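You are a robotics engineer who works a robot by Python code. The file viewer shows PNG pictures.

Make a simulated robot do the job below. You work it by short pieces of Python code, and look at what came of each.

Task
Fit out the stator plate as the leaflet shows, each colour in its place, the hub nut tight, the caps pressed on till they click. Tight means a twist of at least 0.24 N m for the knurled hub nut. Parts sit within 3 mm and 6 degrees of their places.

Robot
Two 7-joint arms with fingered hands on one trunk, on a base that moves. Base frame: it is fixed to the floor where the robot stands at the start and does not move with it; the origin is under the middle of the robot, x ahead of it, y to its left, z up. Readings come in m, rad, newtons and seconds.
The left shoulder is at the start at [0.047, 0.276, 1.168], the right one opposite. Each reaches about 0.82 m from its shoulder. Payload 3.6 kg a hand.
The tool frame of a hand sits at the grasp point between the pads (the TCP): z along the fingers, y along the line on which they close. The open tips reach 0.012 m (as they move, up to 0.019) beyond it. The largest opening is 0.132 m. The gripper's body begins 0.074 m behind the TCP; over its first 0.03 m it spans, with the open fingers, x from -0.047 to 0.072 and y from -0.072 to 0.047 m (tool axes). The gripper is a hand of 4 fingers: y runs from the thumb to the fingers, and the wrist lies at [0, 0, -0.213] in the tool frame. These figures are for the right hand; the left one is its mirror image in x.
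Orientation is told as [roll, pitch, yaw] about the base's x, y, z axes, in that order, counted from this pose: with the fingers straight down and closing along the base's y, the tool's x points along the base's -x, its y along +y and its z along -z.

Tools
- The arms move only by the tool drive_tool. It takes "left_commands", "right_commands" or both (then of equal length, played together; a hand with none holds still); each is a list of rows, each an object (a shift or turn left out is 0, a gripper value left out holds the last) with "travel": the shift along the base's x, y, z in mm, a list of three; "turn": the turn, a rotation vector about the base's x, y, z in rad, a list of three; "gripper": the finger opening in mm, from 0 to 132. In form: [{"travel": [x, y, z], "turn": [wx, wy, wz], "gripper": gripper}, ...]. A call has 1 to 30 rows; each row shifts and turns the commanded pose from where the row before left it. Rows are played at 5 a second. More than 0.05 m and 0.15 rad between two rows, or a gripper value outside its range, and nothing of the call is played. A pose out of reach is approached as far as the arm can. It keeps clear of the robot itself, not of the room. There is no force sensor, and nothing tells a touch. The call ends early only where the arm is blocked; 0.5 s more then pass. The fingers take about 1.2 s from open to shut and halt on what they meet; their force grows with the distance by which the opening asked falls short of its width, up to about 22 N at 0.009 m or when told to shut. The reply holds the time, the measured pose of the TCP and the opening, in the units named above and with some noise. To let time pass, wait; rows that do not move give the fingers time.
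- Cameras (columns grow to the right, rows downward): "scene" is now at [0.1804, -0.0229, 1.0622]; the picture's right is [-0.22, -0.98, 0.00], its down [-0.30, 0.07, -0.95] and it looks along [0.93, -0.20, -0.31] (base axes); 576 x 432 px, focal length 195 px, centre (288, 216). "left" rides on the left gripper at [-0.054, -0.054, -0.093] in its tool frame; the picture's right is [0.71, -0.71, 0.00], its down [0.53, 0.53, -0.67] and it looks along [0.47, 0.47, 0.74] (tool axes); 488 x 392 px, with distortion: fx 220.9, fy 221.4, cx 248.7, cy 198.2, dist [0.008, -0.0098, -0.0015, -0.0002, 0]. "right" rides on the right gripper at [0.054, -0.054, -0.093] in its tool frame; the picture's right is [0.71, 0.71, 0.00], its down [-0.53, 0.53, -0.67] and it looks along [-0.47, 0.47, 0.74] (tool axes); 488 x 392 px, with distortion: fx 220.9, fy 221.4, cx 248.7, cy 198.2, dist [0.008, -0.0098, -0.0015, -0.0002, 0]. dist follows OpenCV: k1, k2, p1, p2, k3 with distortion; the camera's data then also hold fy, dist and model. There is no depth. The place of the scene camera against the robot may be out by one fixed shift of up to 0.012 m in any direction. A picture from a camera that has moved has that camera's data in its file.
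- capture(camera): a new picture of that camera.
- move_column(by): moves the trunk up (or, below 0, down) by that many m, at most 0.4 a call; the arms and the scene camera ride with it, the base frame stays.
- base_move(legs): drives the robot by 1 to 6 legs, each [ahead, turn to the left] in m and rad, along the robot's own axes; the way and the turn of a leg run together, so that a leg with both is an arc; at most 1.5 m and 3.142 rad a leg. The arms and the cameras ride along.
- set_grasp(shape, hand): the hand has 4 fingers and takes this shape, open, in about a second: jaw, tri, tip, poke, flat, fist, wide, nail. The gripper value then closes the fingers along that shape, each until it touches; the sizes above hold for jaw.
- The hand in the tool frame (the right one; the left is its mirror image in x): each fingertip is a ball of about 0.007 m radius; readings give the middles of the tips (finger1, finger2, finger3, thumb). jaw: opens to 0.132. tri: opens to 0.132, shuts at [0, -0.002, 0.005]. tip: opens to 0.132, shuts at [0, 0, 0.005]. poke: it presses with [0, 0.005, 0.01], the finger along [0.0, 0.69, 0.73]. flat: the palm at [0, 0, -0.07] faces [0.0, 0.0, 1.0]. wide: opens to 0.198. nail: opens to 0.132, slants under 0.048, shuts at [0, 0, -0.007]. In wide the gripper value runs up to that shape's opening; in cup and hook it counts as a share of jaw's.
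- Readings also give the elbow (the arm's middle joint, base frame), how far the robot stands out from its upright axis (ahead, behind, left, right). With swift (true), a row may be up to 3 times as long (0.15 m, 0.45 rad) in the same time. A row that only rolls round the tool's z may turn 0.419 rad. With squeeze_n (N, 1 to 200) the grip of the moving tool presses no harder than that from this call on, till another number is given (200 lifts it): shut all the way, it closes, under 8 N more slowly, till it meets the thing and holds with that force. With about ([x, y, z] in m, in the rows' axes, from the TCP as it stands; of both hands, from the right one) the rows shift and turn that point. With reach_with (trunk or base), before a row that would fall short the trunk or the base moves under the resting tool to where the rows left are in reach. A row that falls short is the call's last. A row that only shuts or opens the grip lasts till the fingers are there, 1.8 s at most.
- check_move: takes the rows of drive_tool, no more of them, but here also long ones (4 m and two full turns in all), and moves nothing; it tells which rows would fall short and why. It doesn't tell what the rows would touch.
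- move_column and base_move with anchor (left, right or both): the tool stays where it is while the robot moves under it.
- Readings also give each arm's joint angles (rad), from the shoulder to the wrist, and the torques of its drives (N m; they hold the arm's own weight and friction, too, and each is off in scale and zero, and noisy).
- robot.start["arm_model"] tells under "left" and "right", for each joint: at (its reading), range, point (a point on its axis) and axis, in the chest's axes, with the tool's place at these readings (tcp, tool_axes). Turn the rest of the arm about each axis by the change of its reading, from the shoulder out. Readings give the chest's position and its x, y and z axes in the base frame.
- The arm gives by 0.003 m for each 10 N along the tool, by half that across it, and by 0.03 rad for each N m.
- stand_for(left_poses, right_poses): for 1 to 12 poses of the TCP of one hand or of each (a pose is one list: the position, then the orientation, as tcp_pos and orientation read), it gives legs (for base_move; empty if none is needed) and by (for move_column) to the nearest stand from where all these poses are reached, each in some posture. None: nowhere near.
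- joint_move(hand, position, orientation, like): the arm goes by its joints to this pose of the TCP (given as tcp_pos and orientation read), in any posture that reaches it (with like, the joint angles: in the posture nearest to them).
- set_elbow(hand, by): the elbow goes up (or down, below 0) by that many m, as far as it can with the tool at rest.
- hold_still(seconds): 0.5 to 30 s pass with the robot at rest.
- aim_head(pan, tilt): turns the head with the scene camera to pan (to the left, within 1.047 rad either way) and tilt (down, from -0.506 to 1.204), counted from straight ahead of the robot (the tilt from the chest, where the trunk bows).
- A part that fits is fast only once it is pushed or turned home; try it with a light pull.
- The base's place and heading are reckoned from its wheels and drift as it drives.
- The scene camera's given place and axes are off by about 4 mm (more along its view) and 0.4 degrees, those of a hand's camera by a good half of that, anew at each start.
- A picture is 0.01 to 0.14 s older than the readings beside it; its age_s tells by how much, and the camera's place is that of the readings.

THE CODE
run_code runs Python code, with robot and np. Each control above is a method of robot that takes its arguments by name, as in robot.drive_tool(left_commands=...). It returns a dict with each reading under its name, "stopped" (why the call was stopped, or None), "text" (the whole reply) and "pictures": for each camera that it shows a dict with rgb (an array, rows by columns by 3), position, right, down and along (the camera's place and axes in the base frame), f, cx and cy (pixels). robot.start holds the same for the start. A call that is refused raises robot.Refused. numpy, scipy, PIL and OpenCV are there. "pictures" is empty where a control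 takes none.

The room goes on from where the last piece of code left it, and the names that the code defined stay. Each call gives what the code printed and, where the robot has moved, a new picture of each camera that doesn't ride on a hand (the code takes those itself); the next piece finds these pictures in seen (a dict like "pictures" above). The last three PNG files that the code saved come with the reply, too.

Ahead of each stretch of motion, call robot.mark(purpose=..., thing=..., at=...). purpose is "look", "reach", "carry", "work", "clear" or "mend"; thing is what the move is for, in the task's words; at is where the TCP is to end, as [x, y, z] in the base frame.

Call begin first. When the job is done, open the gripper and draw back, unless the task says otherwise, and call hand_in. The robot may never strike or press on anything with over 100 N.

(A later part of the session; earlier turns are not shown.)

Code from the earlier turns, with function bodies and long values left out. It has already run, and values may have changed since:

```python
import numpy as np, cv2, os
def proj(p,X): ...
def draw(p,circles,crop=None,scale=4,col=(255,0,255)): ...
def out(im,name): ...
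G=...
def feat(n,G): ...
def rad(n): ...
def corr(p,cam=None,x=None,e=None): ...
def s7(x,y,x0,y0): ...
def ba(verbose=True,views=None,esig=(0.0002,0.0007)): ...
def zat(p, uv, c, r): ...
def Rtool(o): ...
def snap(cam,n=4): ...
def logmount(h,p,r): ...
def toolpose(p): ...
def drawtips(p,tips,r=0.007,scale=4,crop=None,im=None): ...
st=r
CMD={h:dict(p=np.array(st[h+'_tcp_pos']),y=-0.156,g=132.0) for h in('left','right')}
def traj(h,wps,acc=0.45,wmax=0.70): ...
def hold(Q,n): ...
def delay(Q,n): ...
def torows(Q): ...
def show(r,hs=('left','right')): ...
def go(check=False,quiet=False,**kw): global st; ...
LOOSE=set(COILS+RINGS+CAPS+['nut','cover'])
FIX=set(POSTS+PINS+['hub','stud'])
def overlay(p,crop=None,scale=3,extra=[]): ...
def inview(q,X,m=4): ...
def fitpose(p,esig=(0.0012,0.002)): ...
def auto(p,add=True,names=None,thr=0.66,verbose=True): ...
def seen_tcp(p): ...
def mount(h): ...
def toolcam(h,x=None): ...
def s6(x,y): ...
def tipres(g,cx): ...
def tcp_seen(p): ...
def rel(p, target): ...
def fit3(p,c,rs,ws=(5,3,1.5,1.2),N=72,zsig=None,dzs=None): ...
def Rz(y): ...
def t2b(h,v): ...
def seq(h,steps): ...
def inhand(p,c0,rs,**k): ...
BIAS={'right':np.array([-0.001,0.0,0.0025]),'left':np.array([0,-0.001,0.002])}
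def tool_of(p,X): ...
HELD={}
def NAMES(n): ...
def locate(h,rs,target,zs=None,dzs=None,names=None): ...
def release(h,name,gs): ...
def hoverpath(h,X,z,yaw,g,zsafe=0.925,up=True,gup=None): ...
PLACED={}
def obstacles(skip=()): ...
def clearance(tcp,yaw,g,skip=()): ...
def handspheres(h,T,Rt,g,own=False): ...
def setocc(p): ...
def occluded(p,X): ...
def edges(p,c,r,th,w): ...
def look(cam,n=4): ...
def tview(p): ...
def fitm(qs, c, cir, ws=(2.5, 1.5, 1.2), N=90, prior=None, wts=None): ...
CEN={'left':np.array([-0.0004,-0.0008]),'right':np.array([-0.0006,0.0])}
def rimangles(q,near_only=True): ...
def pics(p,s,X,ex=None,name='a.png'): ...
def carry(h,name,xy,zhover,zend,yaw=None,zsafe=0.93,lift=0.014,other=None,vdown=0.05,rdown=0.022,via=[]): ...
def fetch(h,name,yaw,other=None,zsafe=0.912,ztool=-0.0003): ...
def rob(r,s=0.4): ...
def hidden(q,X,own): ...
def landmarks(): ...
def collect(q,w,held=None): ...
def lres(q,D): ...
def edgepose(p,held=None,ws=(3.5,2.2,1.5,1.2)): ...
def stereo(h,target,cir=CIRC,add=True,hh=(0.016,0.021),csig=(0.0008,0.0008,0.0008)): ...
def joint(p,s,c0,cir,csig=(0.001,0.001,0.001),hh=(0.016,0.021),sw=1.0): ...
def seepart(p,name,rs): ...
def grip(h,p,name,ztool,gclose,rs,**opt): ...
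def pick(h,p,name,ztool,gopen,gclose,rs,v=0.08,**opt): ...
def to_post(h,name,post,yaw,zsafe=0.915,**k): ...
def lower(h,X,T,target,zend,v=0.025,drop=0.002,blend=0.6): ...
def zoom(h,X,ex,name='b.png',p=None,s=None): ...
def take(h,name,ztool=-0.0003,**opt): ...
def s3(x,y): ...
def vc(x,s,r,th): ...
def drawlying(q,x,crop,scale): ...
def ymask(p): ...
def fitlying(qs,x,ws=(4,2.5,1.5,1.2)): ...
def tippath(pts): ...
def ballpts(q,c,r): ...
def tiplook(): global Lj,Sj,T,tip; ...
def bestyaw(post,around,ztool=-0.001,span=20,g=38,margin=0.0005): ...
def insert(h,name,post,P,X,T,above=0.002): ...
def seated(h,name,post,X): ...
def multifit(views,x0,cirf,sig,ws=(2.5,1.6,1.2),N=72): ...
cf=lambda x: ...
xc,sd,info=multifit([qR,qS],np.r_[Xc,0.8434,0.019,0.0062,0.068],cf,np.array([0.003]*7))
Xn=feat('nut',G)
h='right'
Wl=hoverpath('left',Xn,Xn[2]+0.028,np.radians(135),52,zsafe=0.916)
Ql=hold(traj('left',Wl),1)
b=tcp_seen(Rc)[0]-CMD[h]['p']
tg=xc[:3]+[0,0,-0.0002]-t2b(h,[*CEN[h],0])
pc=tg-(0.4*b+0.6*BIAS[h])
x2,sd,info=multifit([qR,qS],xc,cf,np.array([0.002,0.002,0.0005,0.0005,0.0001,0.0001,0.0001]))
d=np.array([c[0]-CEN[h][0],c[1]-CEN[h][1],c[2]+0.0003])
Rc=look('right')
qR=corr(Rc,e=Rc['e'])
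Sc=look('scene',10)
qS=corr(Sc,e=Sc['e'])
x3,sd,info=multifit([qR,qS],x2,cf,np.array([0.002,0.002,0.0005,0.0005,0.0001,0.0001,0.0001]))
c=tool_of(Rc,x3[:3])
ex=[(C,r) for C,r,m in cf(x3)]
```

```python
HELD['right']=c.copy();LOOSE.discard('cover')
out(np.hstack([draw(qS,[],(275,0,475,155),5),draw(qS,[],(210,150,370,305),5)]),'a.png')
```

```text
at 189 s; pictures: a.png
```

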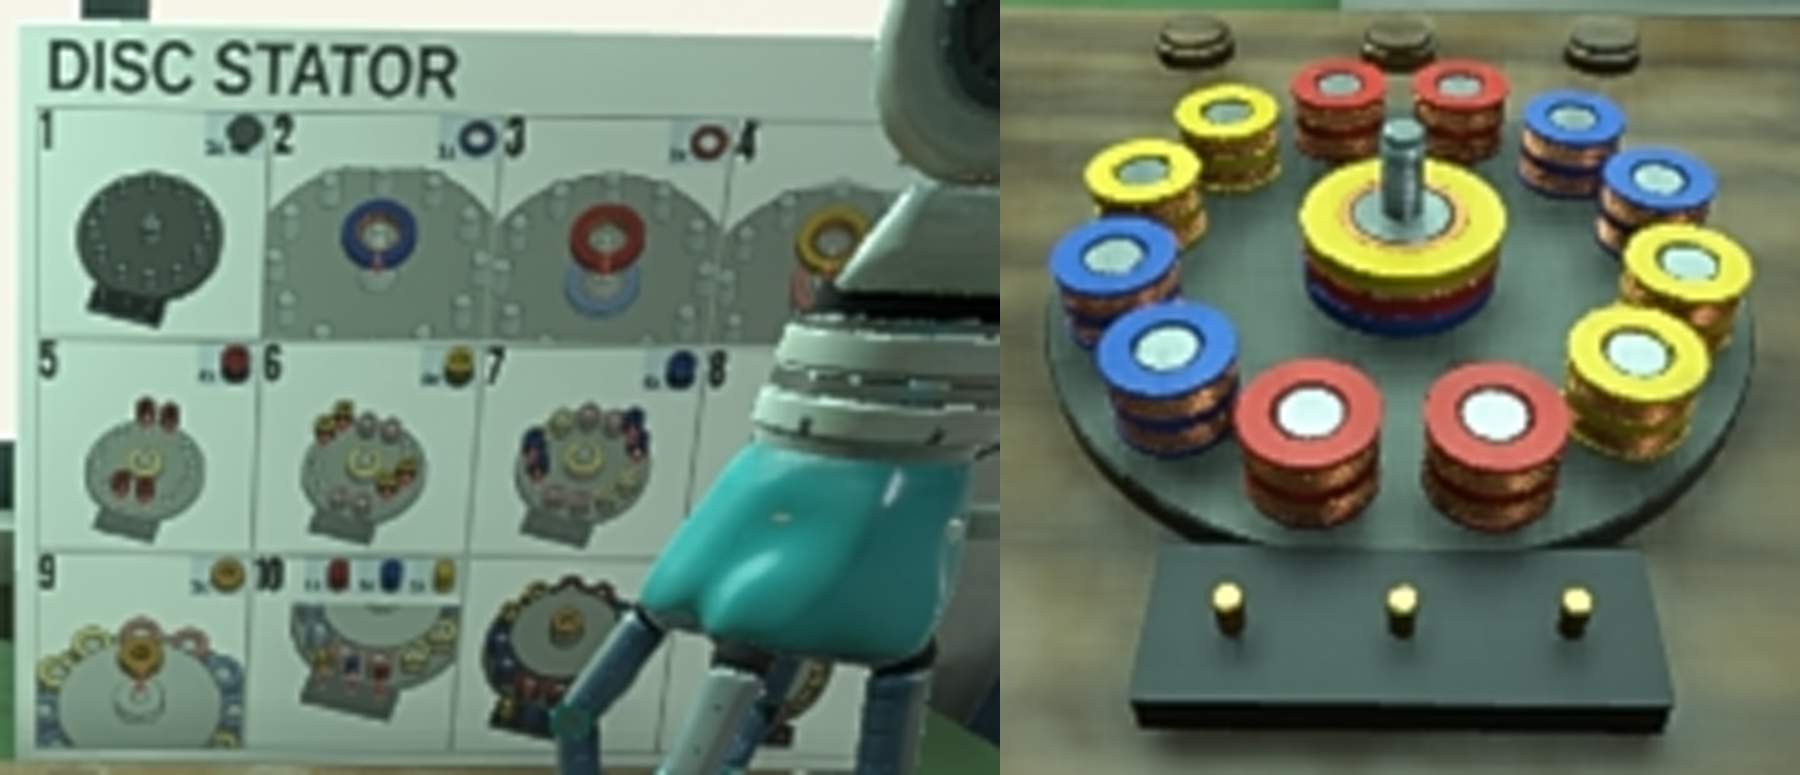

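```python
h='right'
COV=[(0.0064,0,'all',1.0),(0.0677,-0.0108,'all',1.0),(0.0199,0,'near',0.5)]
def covlook(h,target,name='a.png'):
    p=look(h);s=look('scene',6)
    Xg=CMD[h]['p']+BIAS[h]+t2b(h,HELD[h])
    edgepose(s,(Xg,0.069,0.014),ws=(2.2,1.5,1.2))
    c,X,T,sd,info,lm=joint(p,s,HELD[h],COV,hh=(0.069,0.014),csig=(0.0008,0.0008,0.0008))
    print('err',np.round((X-target)*1000,2),'sd',np.round(sd*1000,2),'| in hand',np.round(c*1000,2),'was',np.round(HELD[h]*1000,2),'bias',np.round((T-CMD[h]['p'])*1000,1),'e',np.round(p['e']*1000,1),'se',np.round(s['e']*1000,1),lm,info)
    ex=[(X,0.0064,(255,255,0)),(X,0.0199,(255,255,0)),(X-[0,0,0.0108],0.0677,(0,255,255))]
    out(np.hstack([overlay(p,(44,0,444,330),2.7,extra=ex)[:890],overlay(s,(210,110,370,288),5,extra=ex)]),name)
    return p,s,c,X,T
Ps=feat('stud',G)
carry(h,'cover',Ps,Ps[2]+0.014+0.005+HELD[h][2],0.886,yaw=np.radians(40),zsafe=0.928,lift=0.016,rdown=0.012)
p,s,c,X,T=covlook(h,Ps)
```

```text
right t 191.9 tcp [0.6548, -0.0835, 0.9167] d [-1.4 -0.8  3.3] ori [0.004, 0.0, 0.7] cmdyaw 0.698 open 0.0429 q [1.508, 0.431, -1.335, 1.703, 1.517, -1.501, -0.864]
err [ 0.59 -0.67 19.52] sd [0.12 0.09 0.11] | in hand [-0.26 -0.77 -1.06] was [-0.06 -0.78 -1.43] bias [-1.  -0.5  3.3] e [-0.3  2.  -0.3 -0.5  0.3  0.1] se [ 0.   0.1 -0.2 -0.7  0.1  0.3] (8, 181, 0.24) [('h', 6.35, 60, 0.1), ('h', 67.69, 27, 0.6), ('h', 19.9, 18, 0.4), ('s', 6.33, 60, 0.2), ('s', 67.7, 40, 0.19), ('s', 19.9, 17, 0.2)]
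at 192 s; pictures: scene, a.png
```

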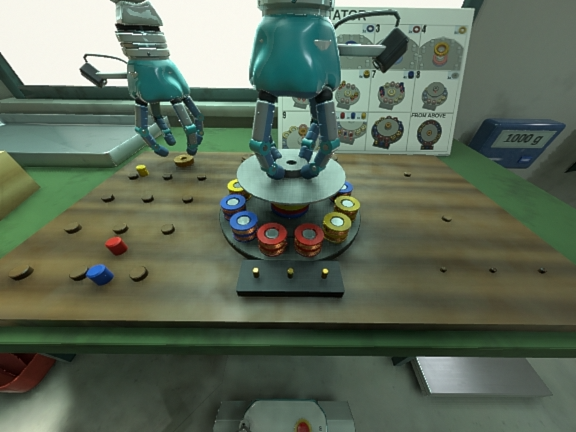

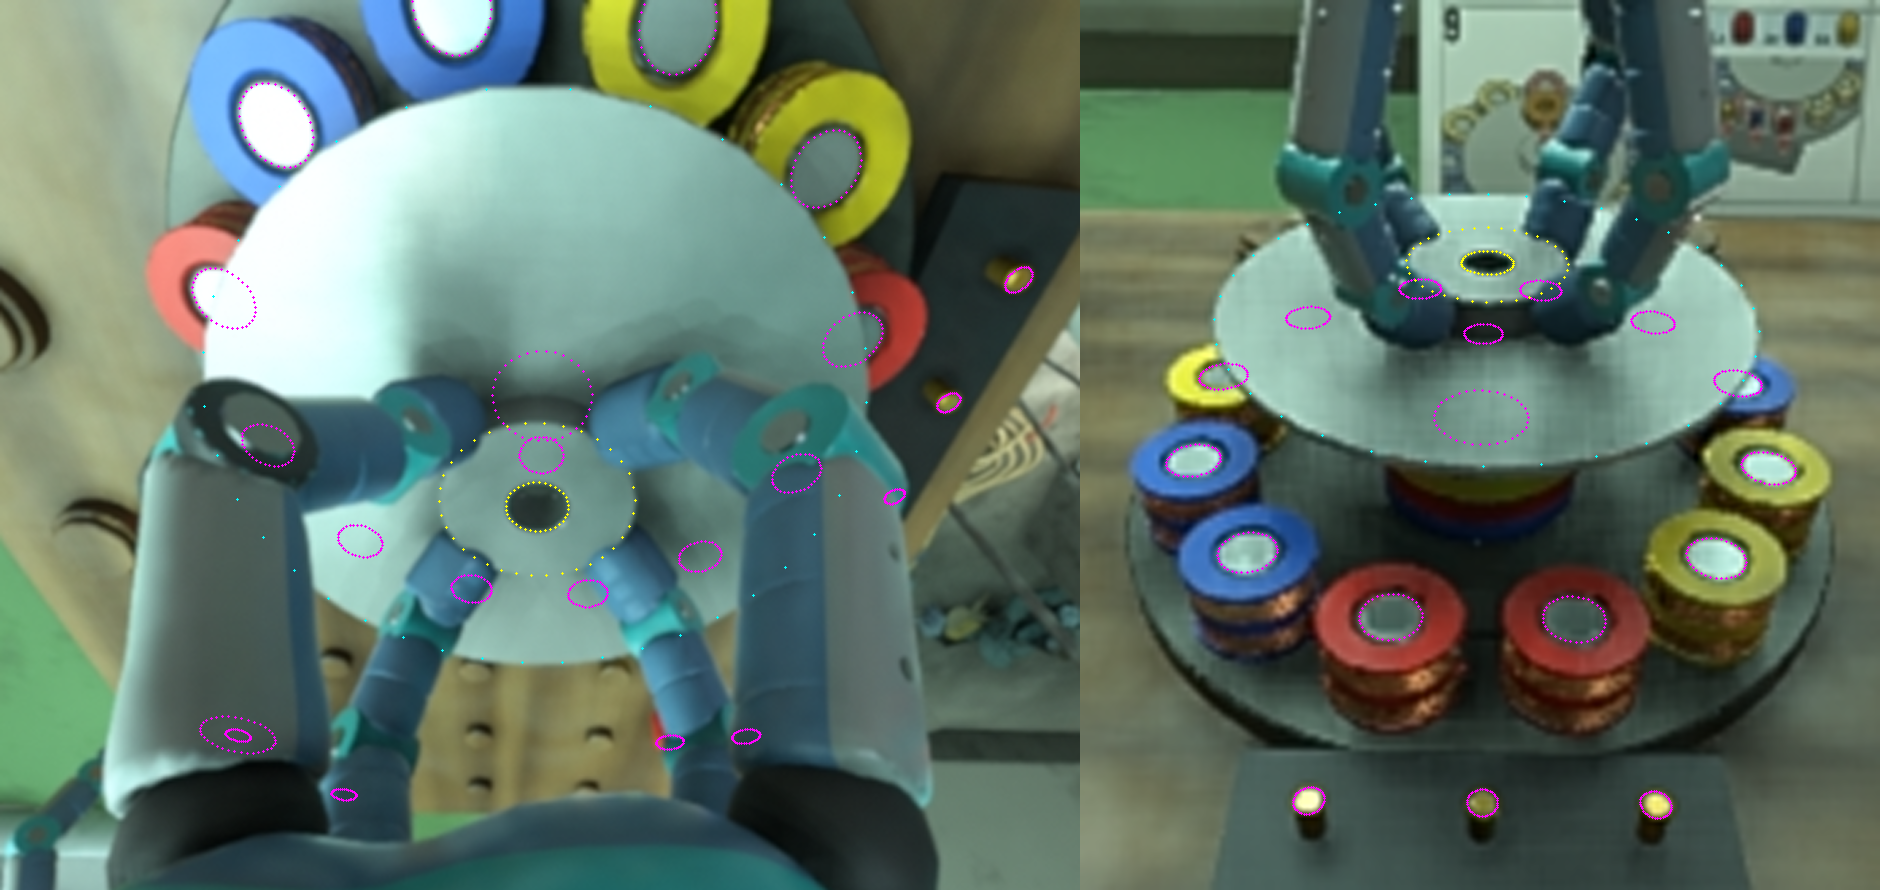

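```python
HELD[h]=c;c0=c.copy()
lower(h,X,T,Ps,T[2]-(X[2]-Ps[2]-0.0085),drop=0.001,blend=0.6)
p,s,c,X,T=covlook(h,Ps)
assert np.linalg.norm(c-c0)<0.0012 and X[2]-Ps[2]<0.0105
d=Ps-X
go(right=[dict(p=CMD[h]['p']+[0.7*d[0],0.7*d[1],-(X[2]-0.8866)],v=0.04)])
p,s,c,X,T=covlook(h,np.r_[Ps[:2],0.8862],'b.png')
```

```text
right t 192.8 tcp [0.6548, -0.0824, 0.906] d [-1.1  0.1  3.1] ori [0.004, 0.002, 0.7] cmdyaw 0.698 open 0.0429 q [1.492, 0.421, -1.349, 1.693, 1.497, -1.489, -0.867]
err [ 0.62 -0.15  8.6 ] sd [0.11 0.09 0.12] | in hand [-0.07 -0.74 -1.25] was [-0.26 -0.77 -1.06] bias [-0.4 -0.1  2.7] e [-0.2  1.3 -0.9 -0.6  0.1 -0.1] se [-0.1  0.1 -0.2 -0.6  0.3  0.2] (9, 198, 0.3) [('h', 6.36, 60, 0.1), ('h', 67.67, 27, 0.5), ('h', 19.9, 19, 0.4), ('s', 6.34, 60, 0.2), ('s', 67.69, 41, 0.2), ('s', 19.9, 18, 0.3)]
right t 193.7 tcp [0.6537, -0.082, 0.884] d [-1.8  0.4  1.3] ori [0.004, 0.002, 0.7] cmdyaw 0.698 open 0.0429 q [1.461, 0.407, -1.375, 1.682, 1.461, -1.463, -0.867]
err [-0.15  0.47  0.12] sd [0.1  0.09 0.12] | in hand [-0.08 -0.49 -1.31] was [-0.26 -0.77 -1.06] bias [-0.6  0.2  2.3] e [ 0.6  0.2  0.9  0.5 -0.1 -0. ] se [-0.1 -0.  -0.1 -0.6  0.1  0.1] (9, 234, 0.26) [('h', 6.29, 48, 0.52), ('h', 67.69, 27, 0.42), ('h', 19.9, 19, 0.58), ('s', 6.41, 59, 0.11), ('s', 67.72, 41, 0.2), ('s', 19.9, 19, 0.21)]
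at 194 s; pictures: scene, a.png, b.png
```

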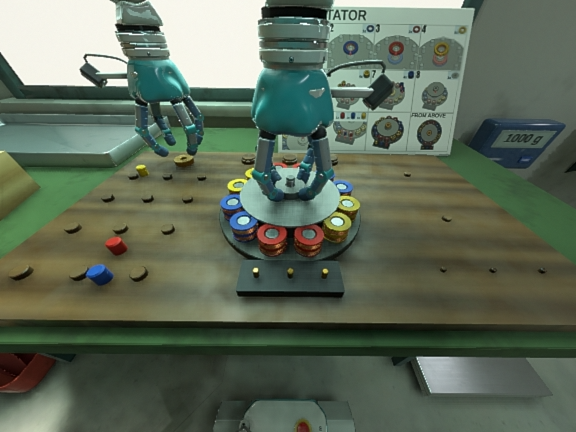

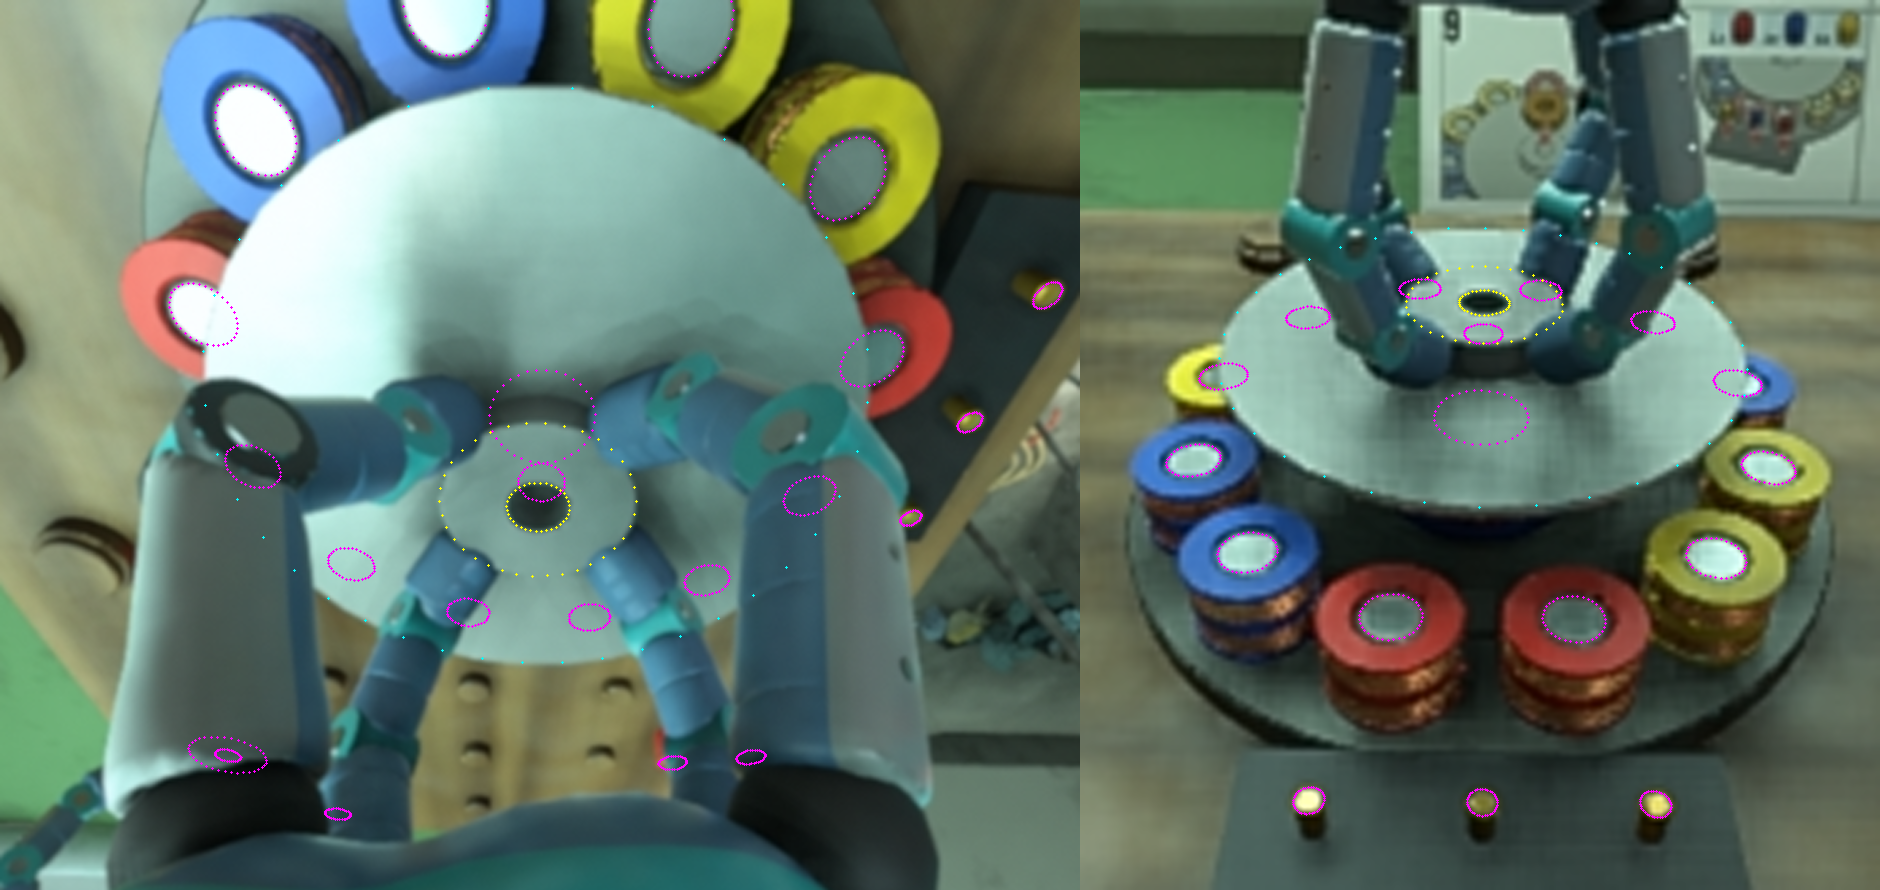

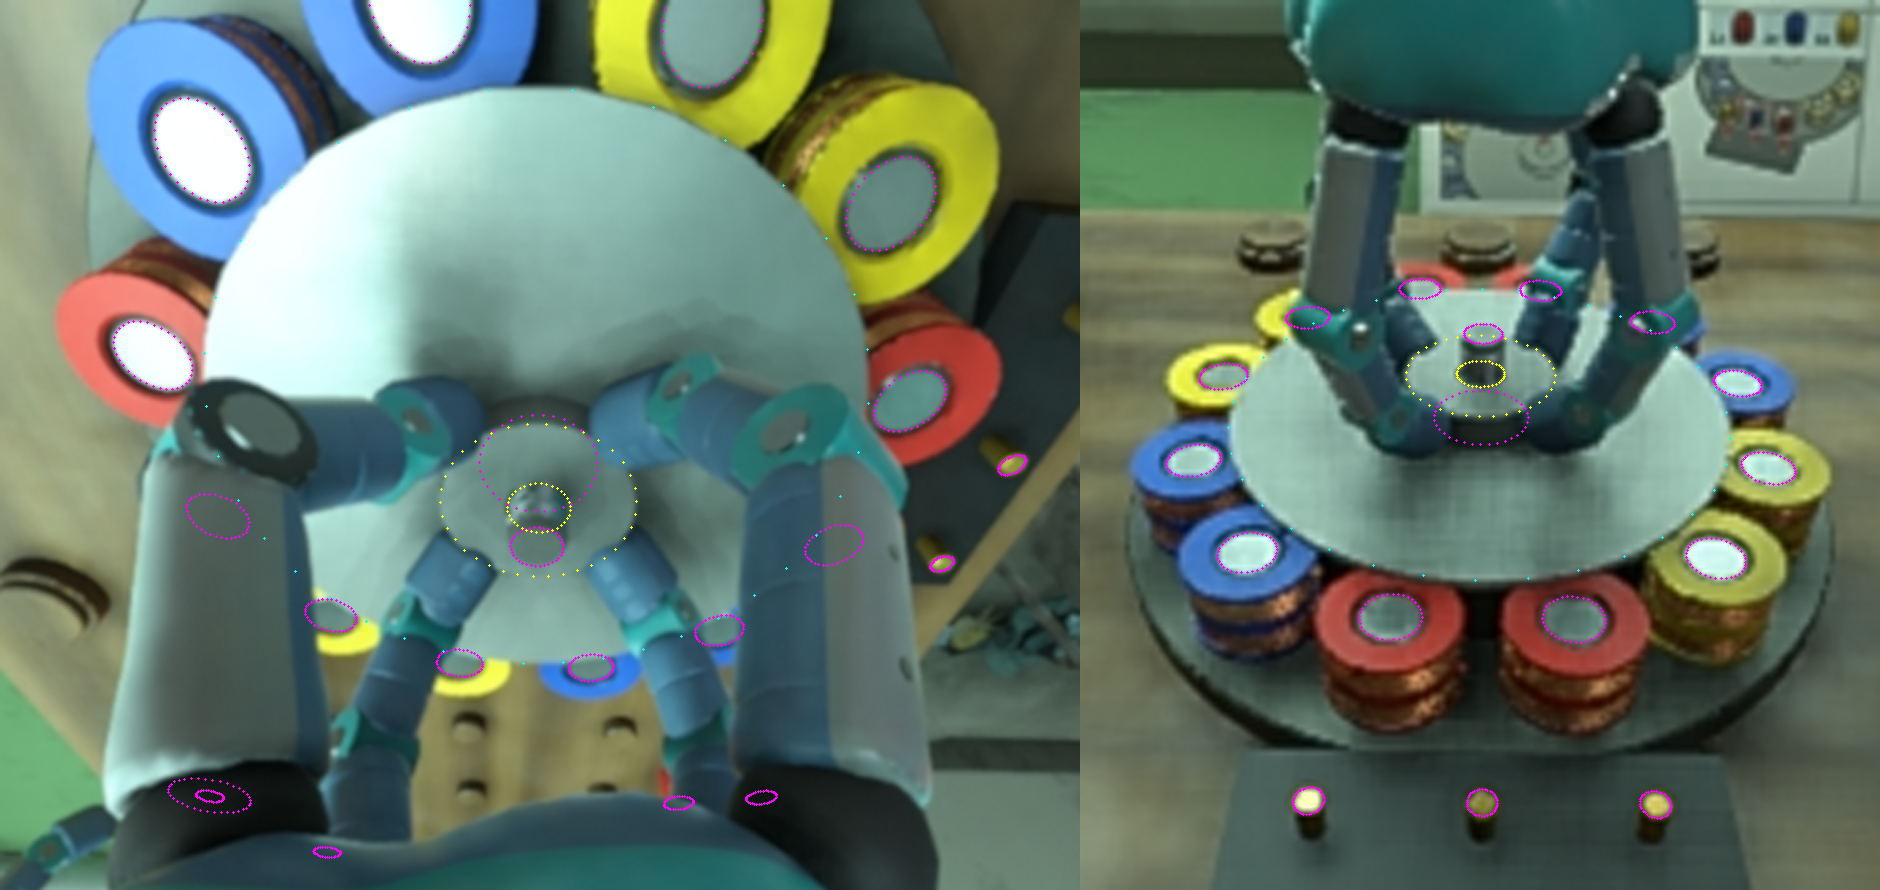

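```python
release('right','cover',[45,55])
p=look('right');s=look('scene',8);Xg=np.r_[Ps[:2],0.886];edgepose(p,(Xg,0.069,0.014));edgepose(s,(Xg,0.069,0.014))
x4,sd,info=multifit([corr(p,e=p['e']),corr(s,e=s['e'])],np.r_[Xg,0.8752,0.0199,0.0064,0.0678],cf,np.array([0.002,0.002,0.002,0.002,0.0001,0.0001,0.0001]))
print(x4,info,st['right_opening'])
Ln=look('left',3);edgepose(Ln);qL=corr(Ln,e=Ln['e']);qS=corr(s,e=s['e'])
print(Ln['e']*1000)
Xn=feat('nut',G);ex=[(Xn,0.018),(Xn,0.006),(Xn-[0,0,0.009],0.018)]
out(np.hstack([draw(qL,ex,(184,90,304,210),7.5),draw(qS,ex,(160,135,205,180),20)]),'b.png')
```

```text
[ 0.6562 -0.0829  0.8854  0.8741  0.02    0.0065  0.0679] [(0, 0, 12, 0.8), (0, 1, 58, 0.63), (0, 2, 14, 0.29), (0, 3, 22, 1.05), (1, 0, 29, 0.15), (1, 1, 69, 0.25), (1, 2, 47, 0.22), (1, 3, 29, 0.35)] 0.055
[ 0.8421  0.3545 -0.0408  0.101  -0.6109 -0.3101]
at 195 s; pictures: scene, b.png
```

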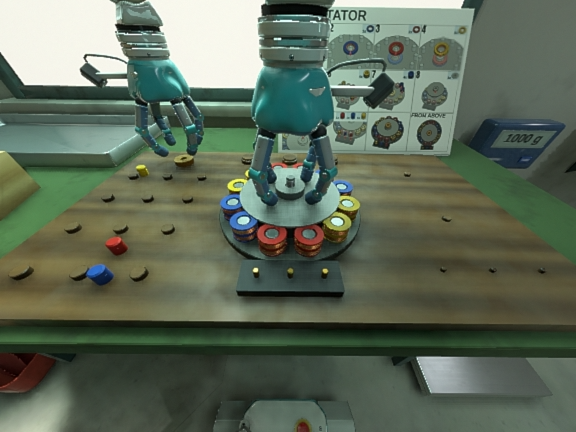

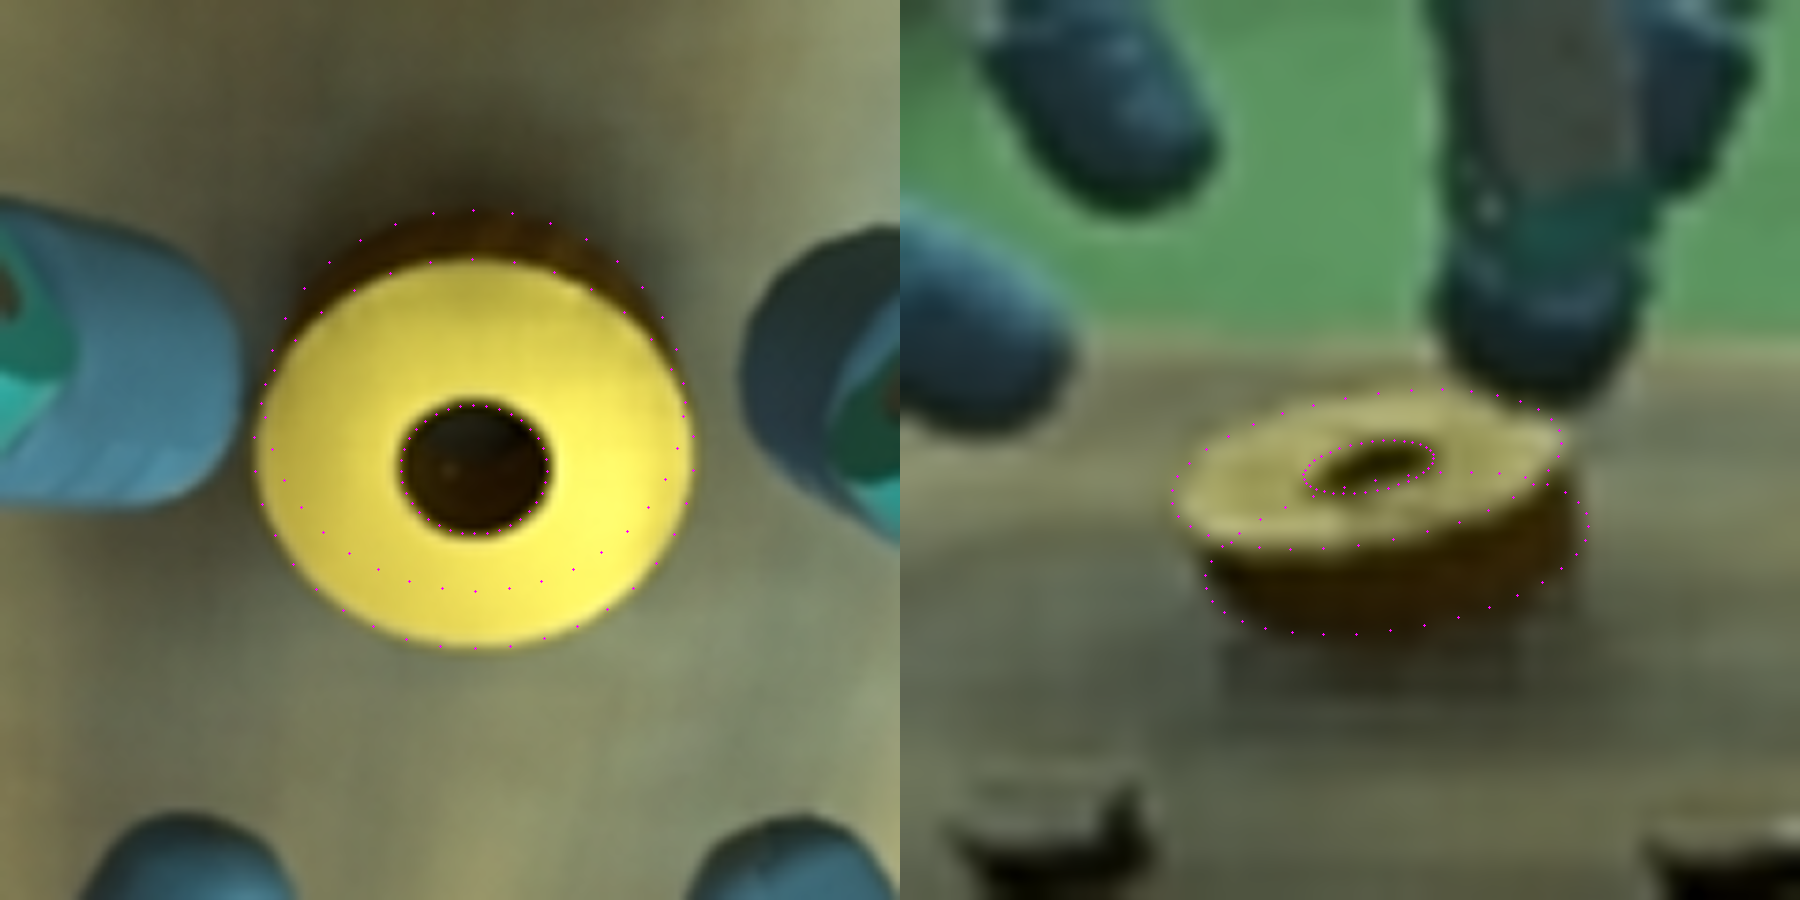

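```python
FIX.discard('hub');PLACED['hub']='cover'
nf=lambda x:[(x[:3],x[4],'all'),(x[:3],x[5],'all'),(np.r_[x[:2],x[3]],x[4],'near')]
xn,sd,info=multifit([qL,qS],np.r_[Xn,0.8443,0.018,0.0064],nf,np.array([0.002]*6))
print(xn,sd*1000,info,tool_of(Ln,xn[:3])*1000,(tcp_seen(Ln)[0]-CMD['left']['p'])*1000)
def bright(q,g=0.5):
    q2=dict(q);q2['rgb']=(255*(np.asarray(q['rgb'],float)/255)**g).astype(q['rgb'].dtype);return q2
ex=[(C,r) for C,r,m in nf(xn)]
out(np.hstack([draw(bright(qL),[],(204,105,284,185),11),draw(bright(qS),[],(163,140,203,180),22)]),'b.png')
out(overlay(Ln,(0,0,488,392),2.5),'a.png')
```

```text
[0.831  0.104  0.8531 0.8436 0.0178 0.0064] [0.0465 0.0793 0.1239 0.2634 0.0505 0.0484] [(0, 0, 67, 0.09), (0, 1, 72, 0.1), (0, 2, 29, 0.11), (1, 0, 61, 0.1), (1, 1, 72, 0.3), (1, 2, 29, 0.2)] [-3.3216 -1.7835 27.1957] [ 0.1411 -3.934   1.5485]
at 195 s; pictures: b.png, a.png
```

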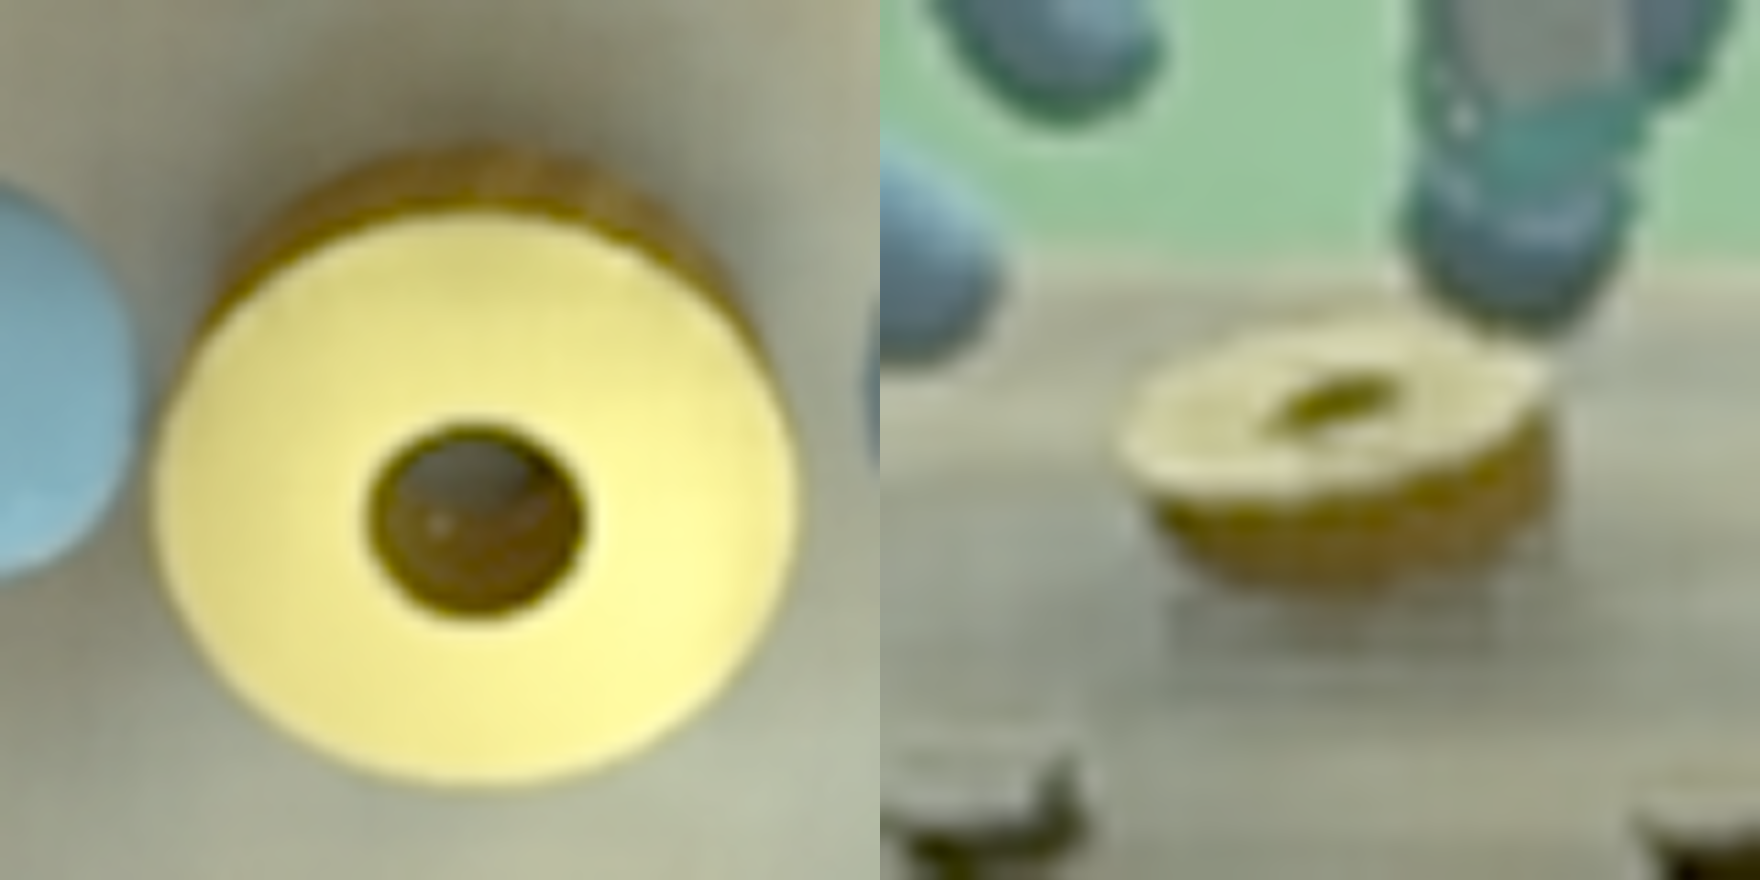

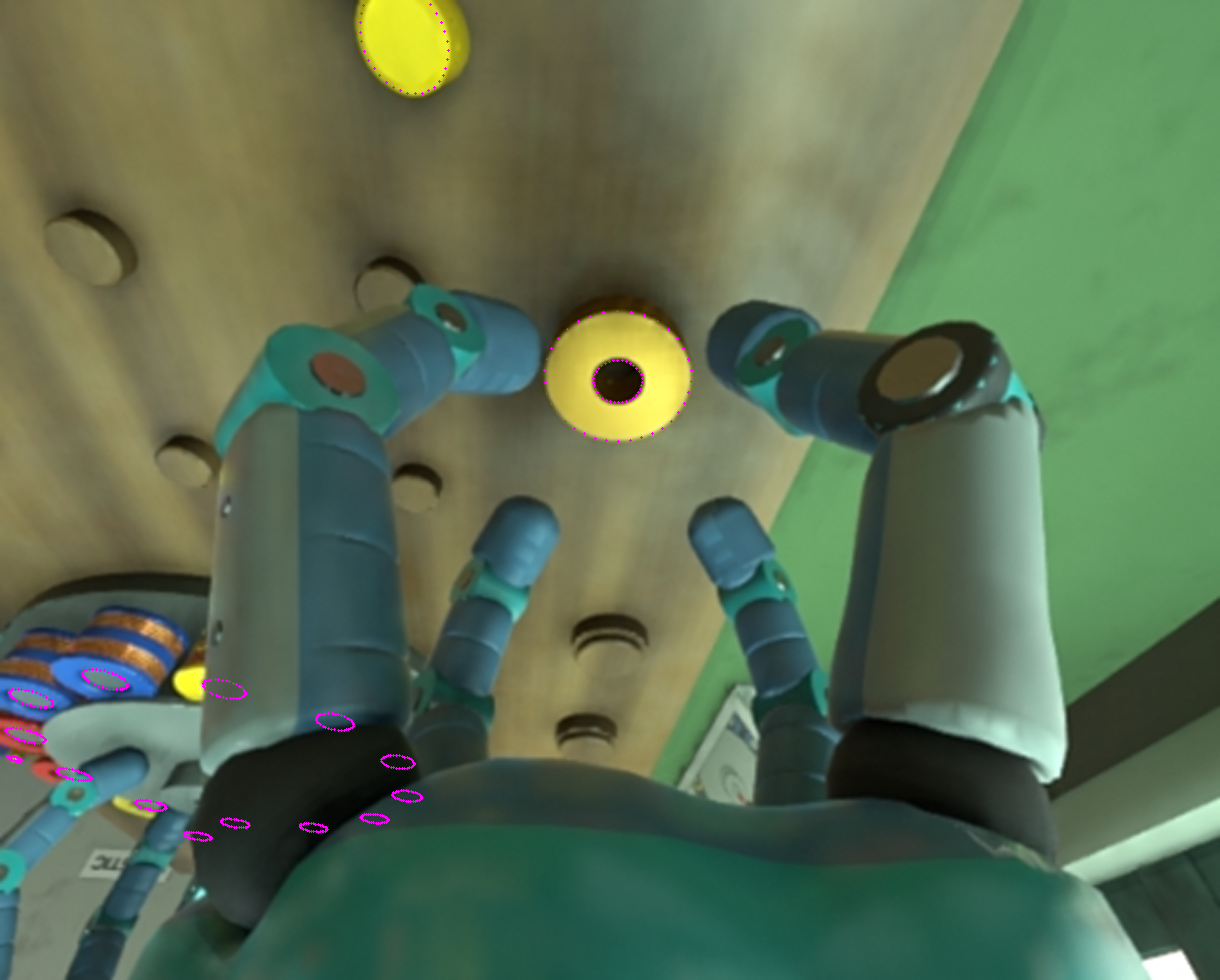

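```python
h='left'
G['nutx'],G['nuty'],G['znut']=xn[:3]
b=tcp_seen(Ln)[0]-CMD[h]['p'];tg=xn[:3]+[0,0,-0.0005]-t2b(h,[*CEN[h],0]);pc=tg-(0.6*b+0.4*BIAS[h])
pr=CMD['right']['p']
Qr=traj('right',[dict(p=pr+[0,0,0.045],v=0.12,r=0.02),dict(p=[0.62,-0.33,0.945],v=0.22)])
robot.mark(purpose='reach',thing='hub nut',at=[float(x) for x in tg])
go(left=[dict(p=pc+[0,0,0.5*(CMD[h]['p'][2]-pc[2])],v=0.06,r=0.01),dict(p=pc,g=47,v=0.04)],right=Qr)
def nutlook(x0,sig=(0.002,0.002,0.0005),box=(184,110,304,230),name='b.png',held=None):
    p=look('left');edgepose(p,held);s=look('scene',6);edgepose(s,ws=(2.2,1.5,1.2));qs=[corr(p,e=p['e']),corr(s,e=s['e'])]
    f_=lambda x:[(x[:3],0.0178,'all'),(x[:3],0.0064,'all'),(x[:3]-[0,0,0.0096],0.0178,'near')]
    x,sd,info=multifit(qs,np.array(x0),f_,np.array(sig));c=tool_of(p,x)
    print('nut',np.round(x,4),'tool',np.round(c*1000,2),'bias',np.round((tcp_seen(p)[0]-CMD['left']['p'])*1000,1),info)
    ex=[(C,r) for C,r,m in f_(x)];u=proj(qs[1],x).astype(int)
    out(np.hstack([draw(qs[0],ex,box,7.5),draw(qs[1],ex,(u[0]-30,u[1]-35,u[0]+30,u[1]+25),15)]),name)
    return p,s,x,c
p,s,x,c=nutlook(xn[:3])
```

```text
left t 197.5 tcp [0.8291, 0.1039, 0.8522] d [-1.9 -1.8  1.5] ori [0.0, -0.001, 2.355] cmdyaw 2.356 open 0.047 q [1.297, 0.749, -1.316, 1.368, -1.672, 1.4, 1.813]
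right t 197.5 tcp [0.6197, -0.328, 0.9462] d [-0.3  2.   1.2] ori [0.004, 0.0, 0.7] cmdyaw 0.698 open 0.0551 q [1.346, 1.206, -1.251, 2.101, 1.616, -1.471, -1.251]
nut [0.831  0.1043 0.8532] tool [-1.   -1.8  -1.67] bias [-0.6 -3.3  0.9] [(0, 0, 72, 0.1), (0, 1, 72, 0.1), (0, 2, 29, 0.2), (1, 0, 49, 0.3), (1, 1, 72, 0.2), (1, 2, 16, 0.1)]
at 197 s; pictures: scene, b.png
```

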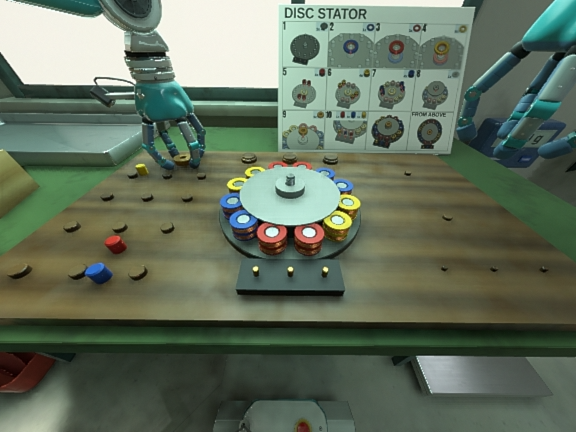

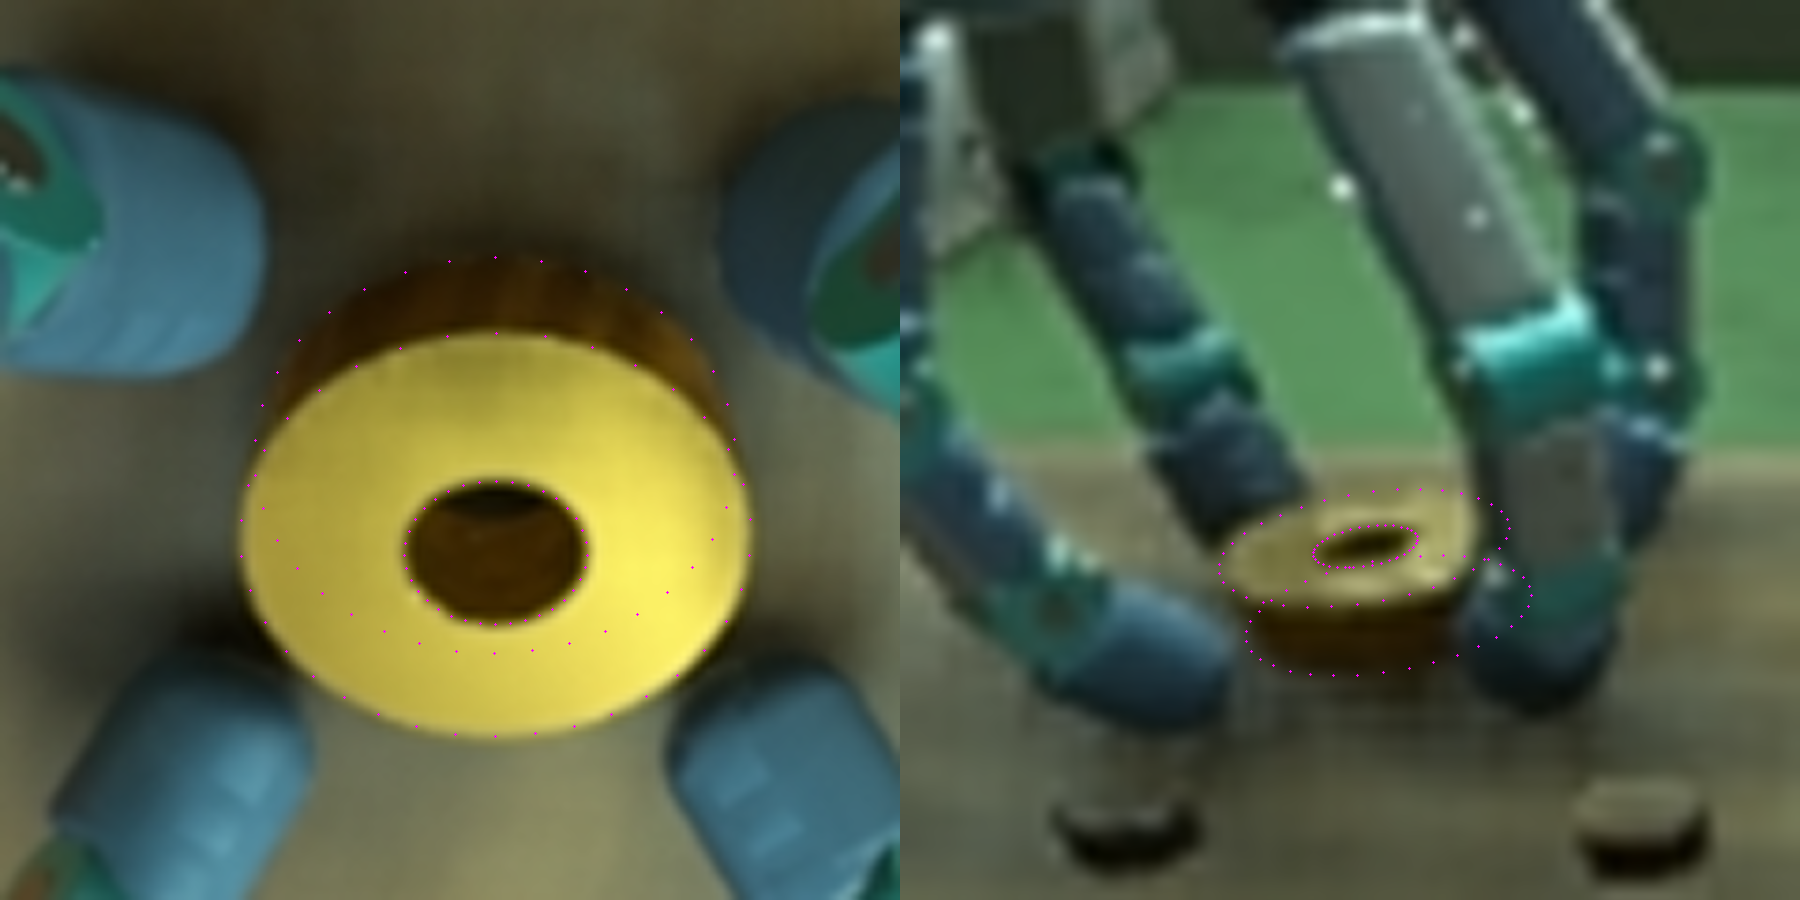

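```python
d=np.array([c[0]-CEN[h][0],c[1]-CEN[h][1],c[2]+0.0010])
go(left=seq(h,[dict(d=t2b(h,d),g=43),dict(g=38),dict(g=30)]))
p,s,x,c=nutlook(x);print(st['left_fingertips'],st['left_joint torques'])
```

```text
left t 199.1 tcp [0.8305, 0.1041, 0.8526] d [-0.8 -2.7  1.2] ori [0.0, 0.001, 2.355] cmdyaw 2.356 open 0.0358 q [1.299, 0.754, -1.314, 1.372, -1.67, 1.4, 1.813]
nut [0.831  0.1046 0.8537] tool [-0.54 -1.47 -1.64] bias [-0.9 -3.6  0.7] [(0, 0, 57, 0.19), (0, 1, 72, 0.1), (0, 2, 10, 0.2), (1, 0, 42, 0.2), (1, 1, 66, 0.2), (1, 2, 12, 0.2)]
[[-0.0205, 0.0007, 0.0041], [-0.0008, 0.0207, 0.0041], [0.0207, 0.0001, 0.0043], [-0.0008, -0.0221, 0.0039]] [13.98, 5.09, 5.13, -0.58, -0.02, 0.14, 0.13]
at 199 s; pictures: scene, b.png
```

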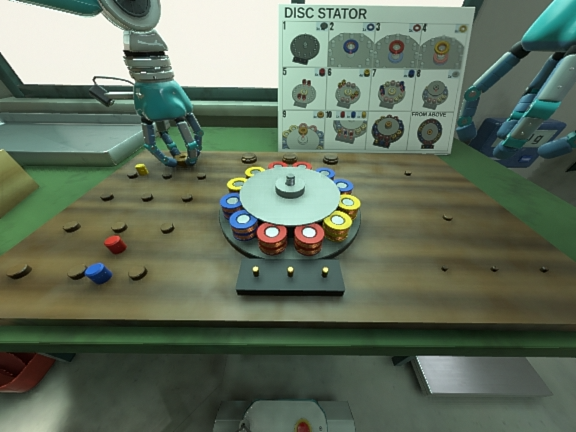

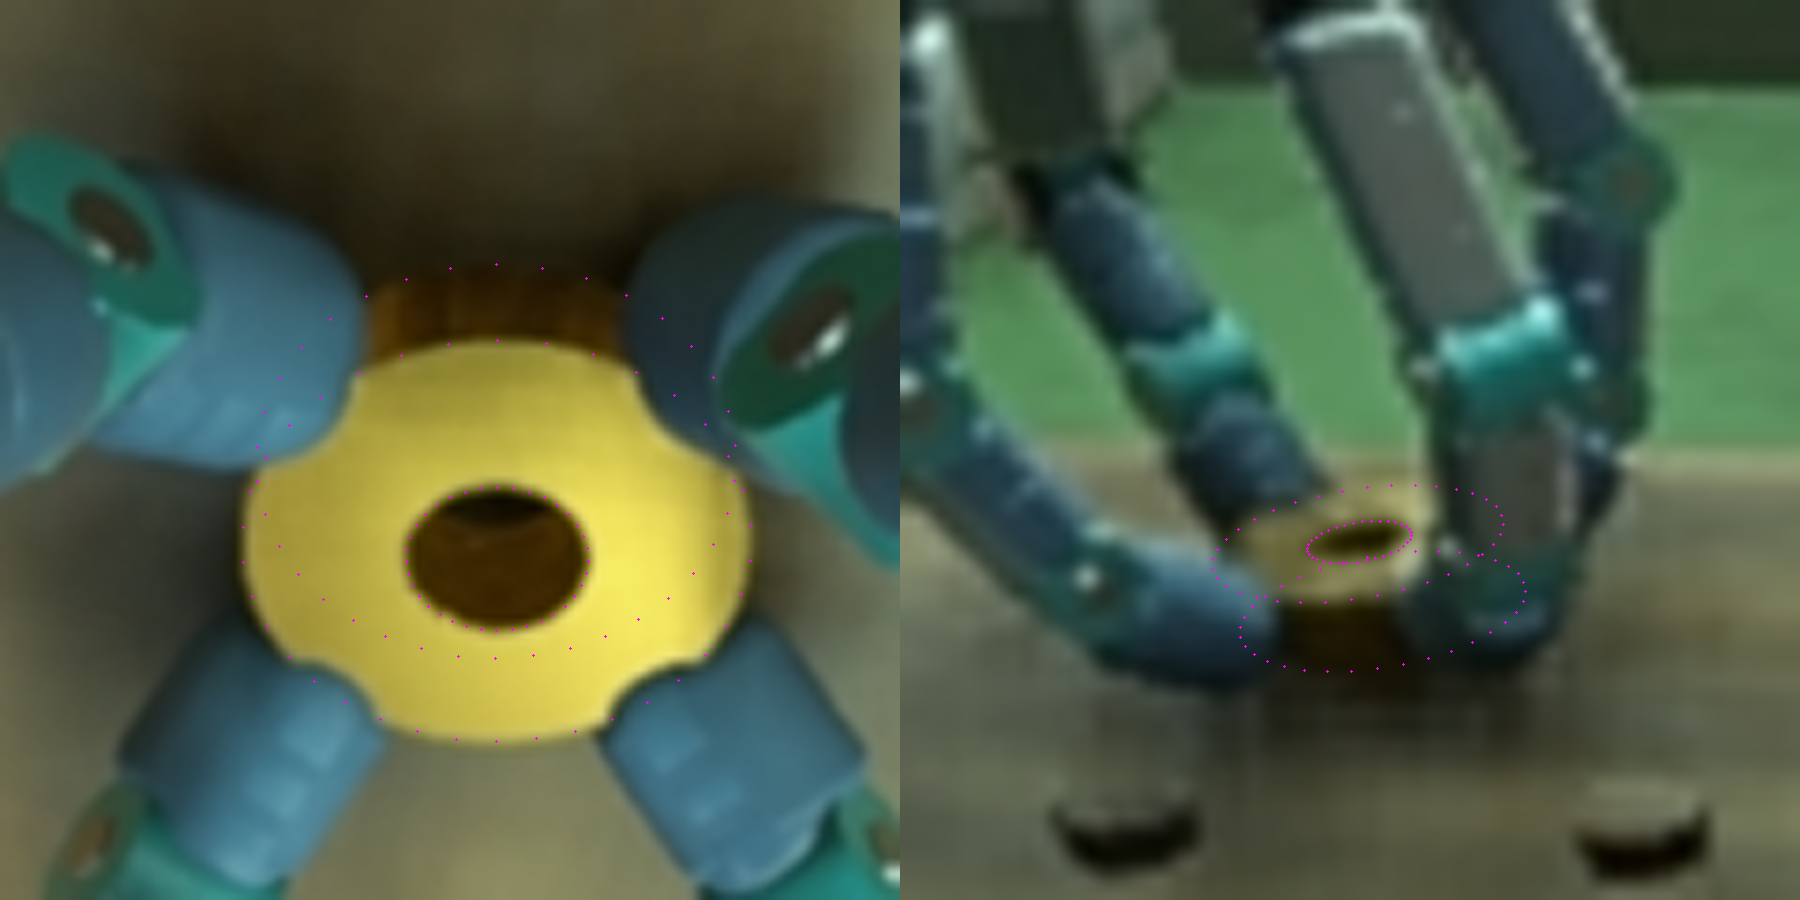

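```python
HELD['left']=c.copy();LOOSE.discard('nut')
dp=(np.r_[Ps[:2],0.895]-CMD['left']['p'])*1000
rows=[dict(travel=[0,0,70]),dict(travel=[dp[0],dp[1],0],turn=[0,0,np.radians(5)]),dict(travel=[0,0,dp[2]-70])]+[dict(turn=[0,0,-np.radians(30)]) for i in range(12)]
print(robot.check_move(left_commands=rows)['text'])
```

```text
left hand would fall short: row 14, 15 (row 14: joint 7 at its end (1 is at the shoulder); short by 0.002 m and 0.14 rad; another posture of the arm reaches the last pose; with reach_with the robot looks for a place from which the rows are in reach)
left fingertips at the last pose, as now bent (base frame): [[0.639, -0.071, 0.893], [0.641, -0.101, 0.893], [0.671, -0.098, 0.893], [0.669, -0.068, 0.893]]
at 199 s; pictures: scene
```

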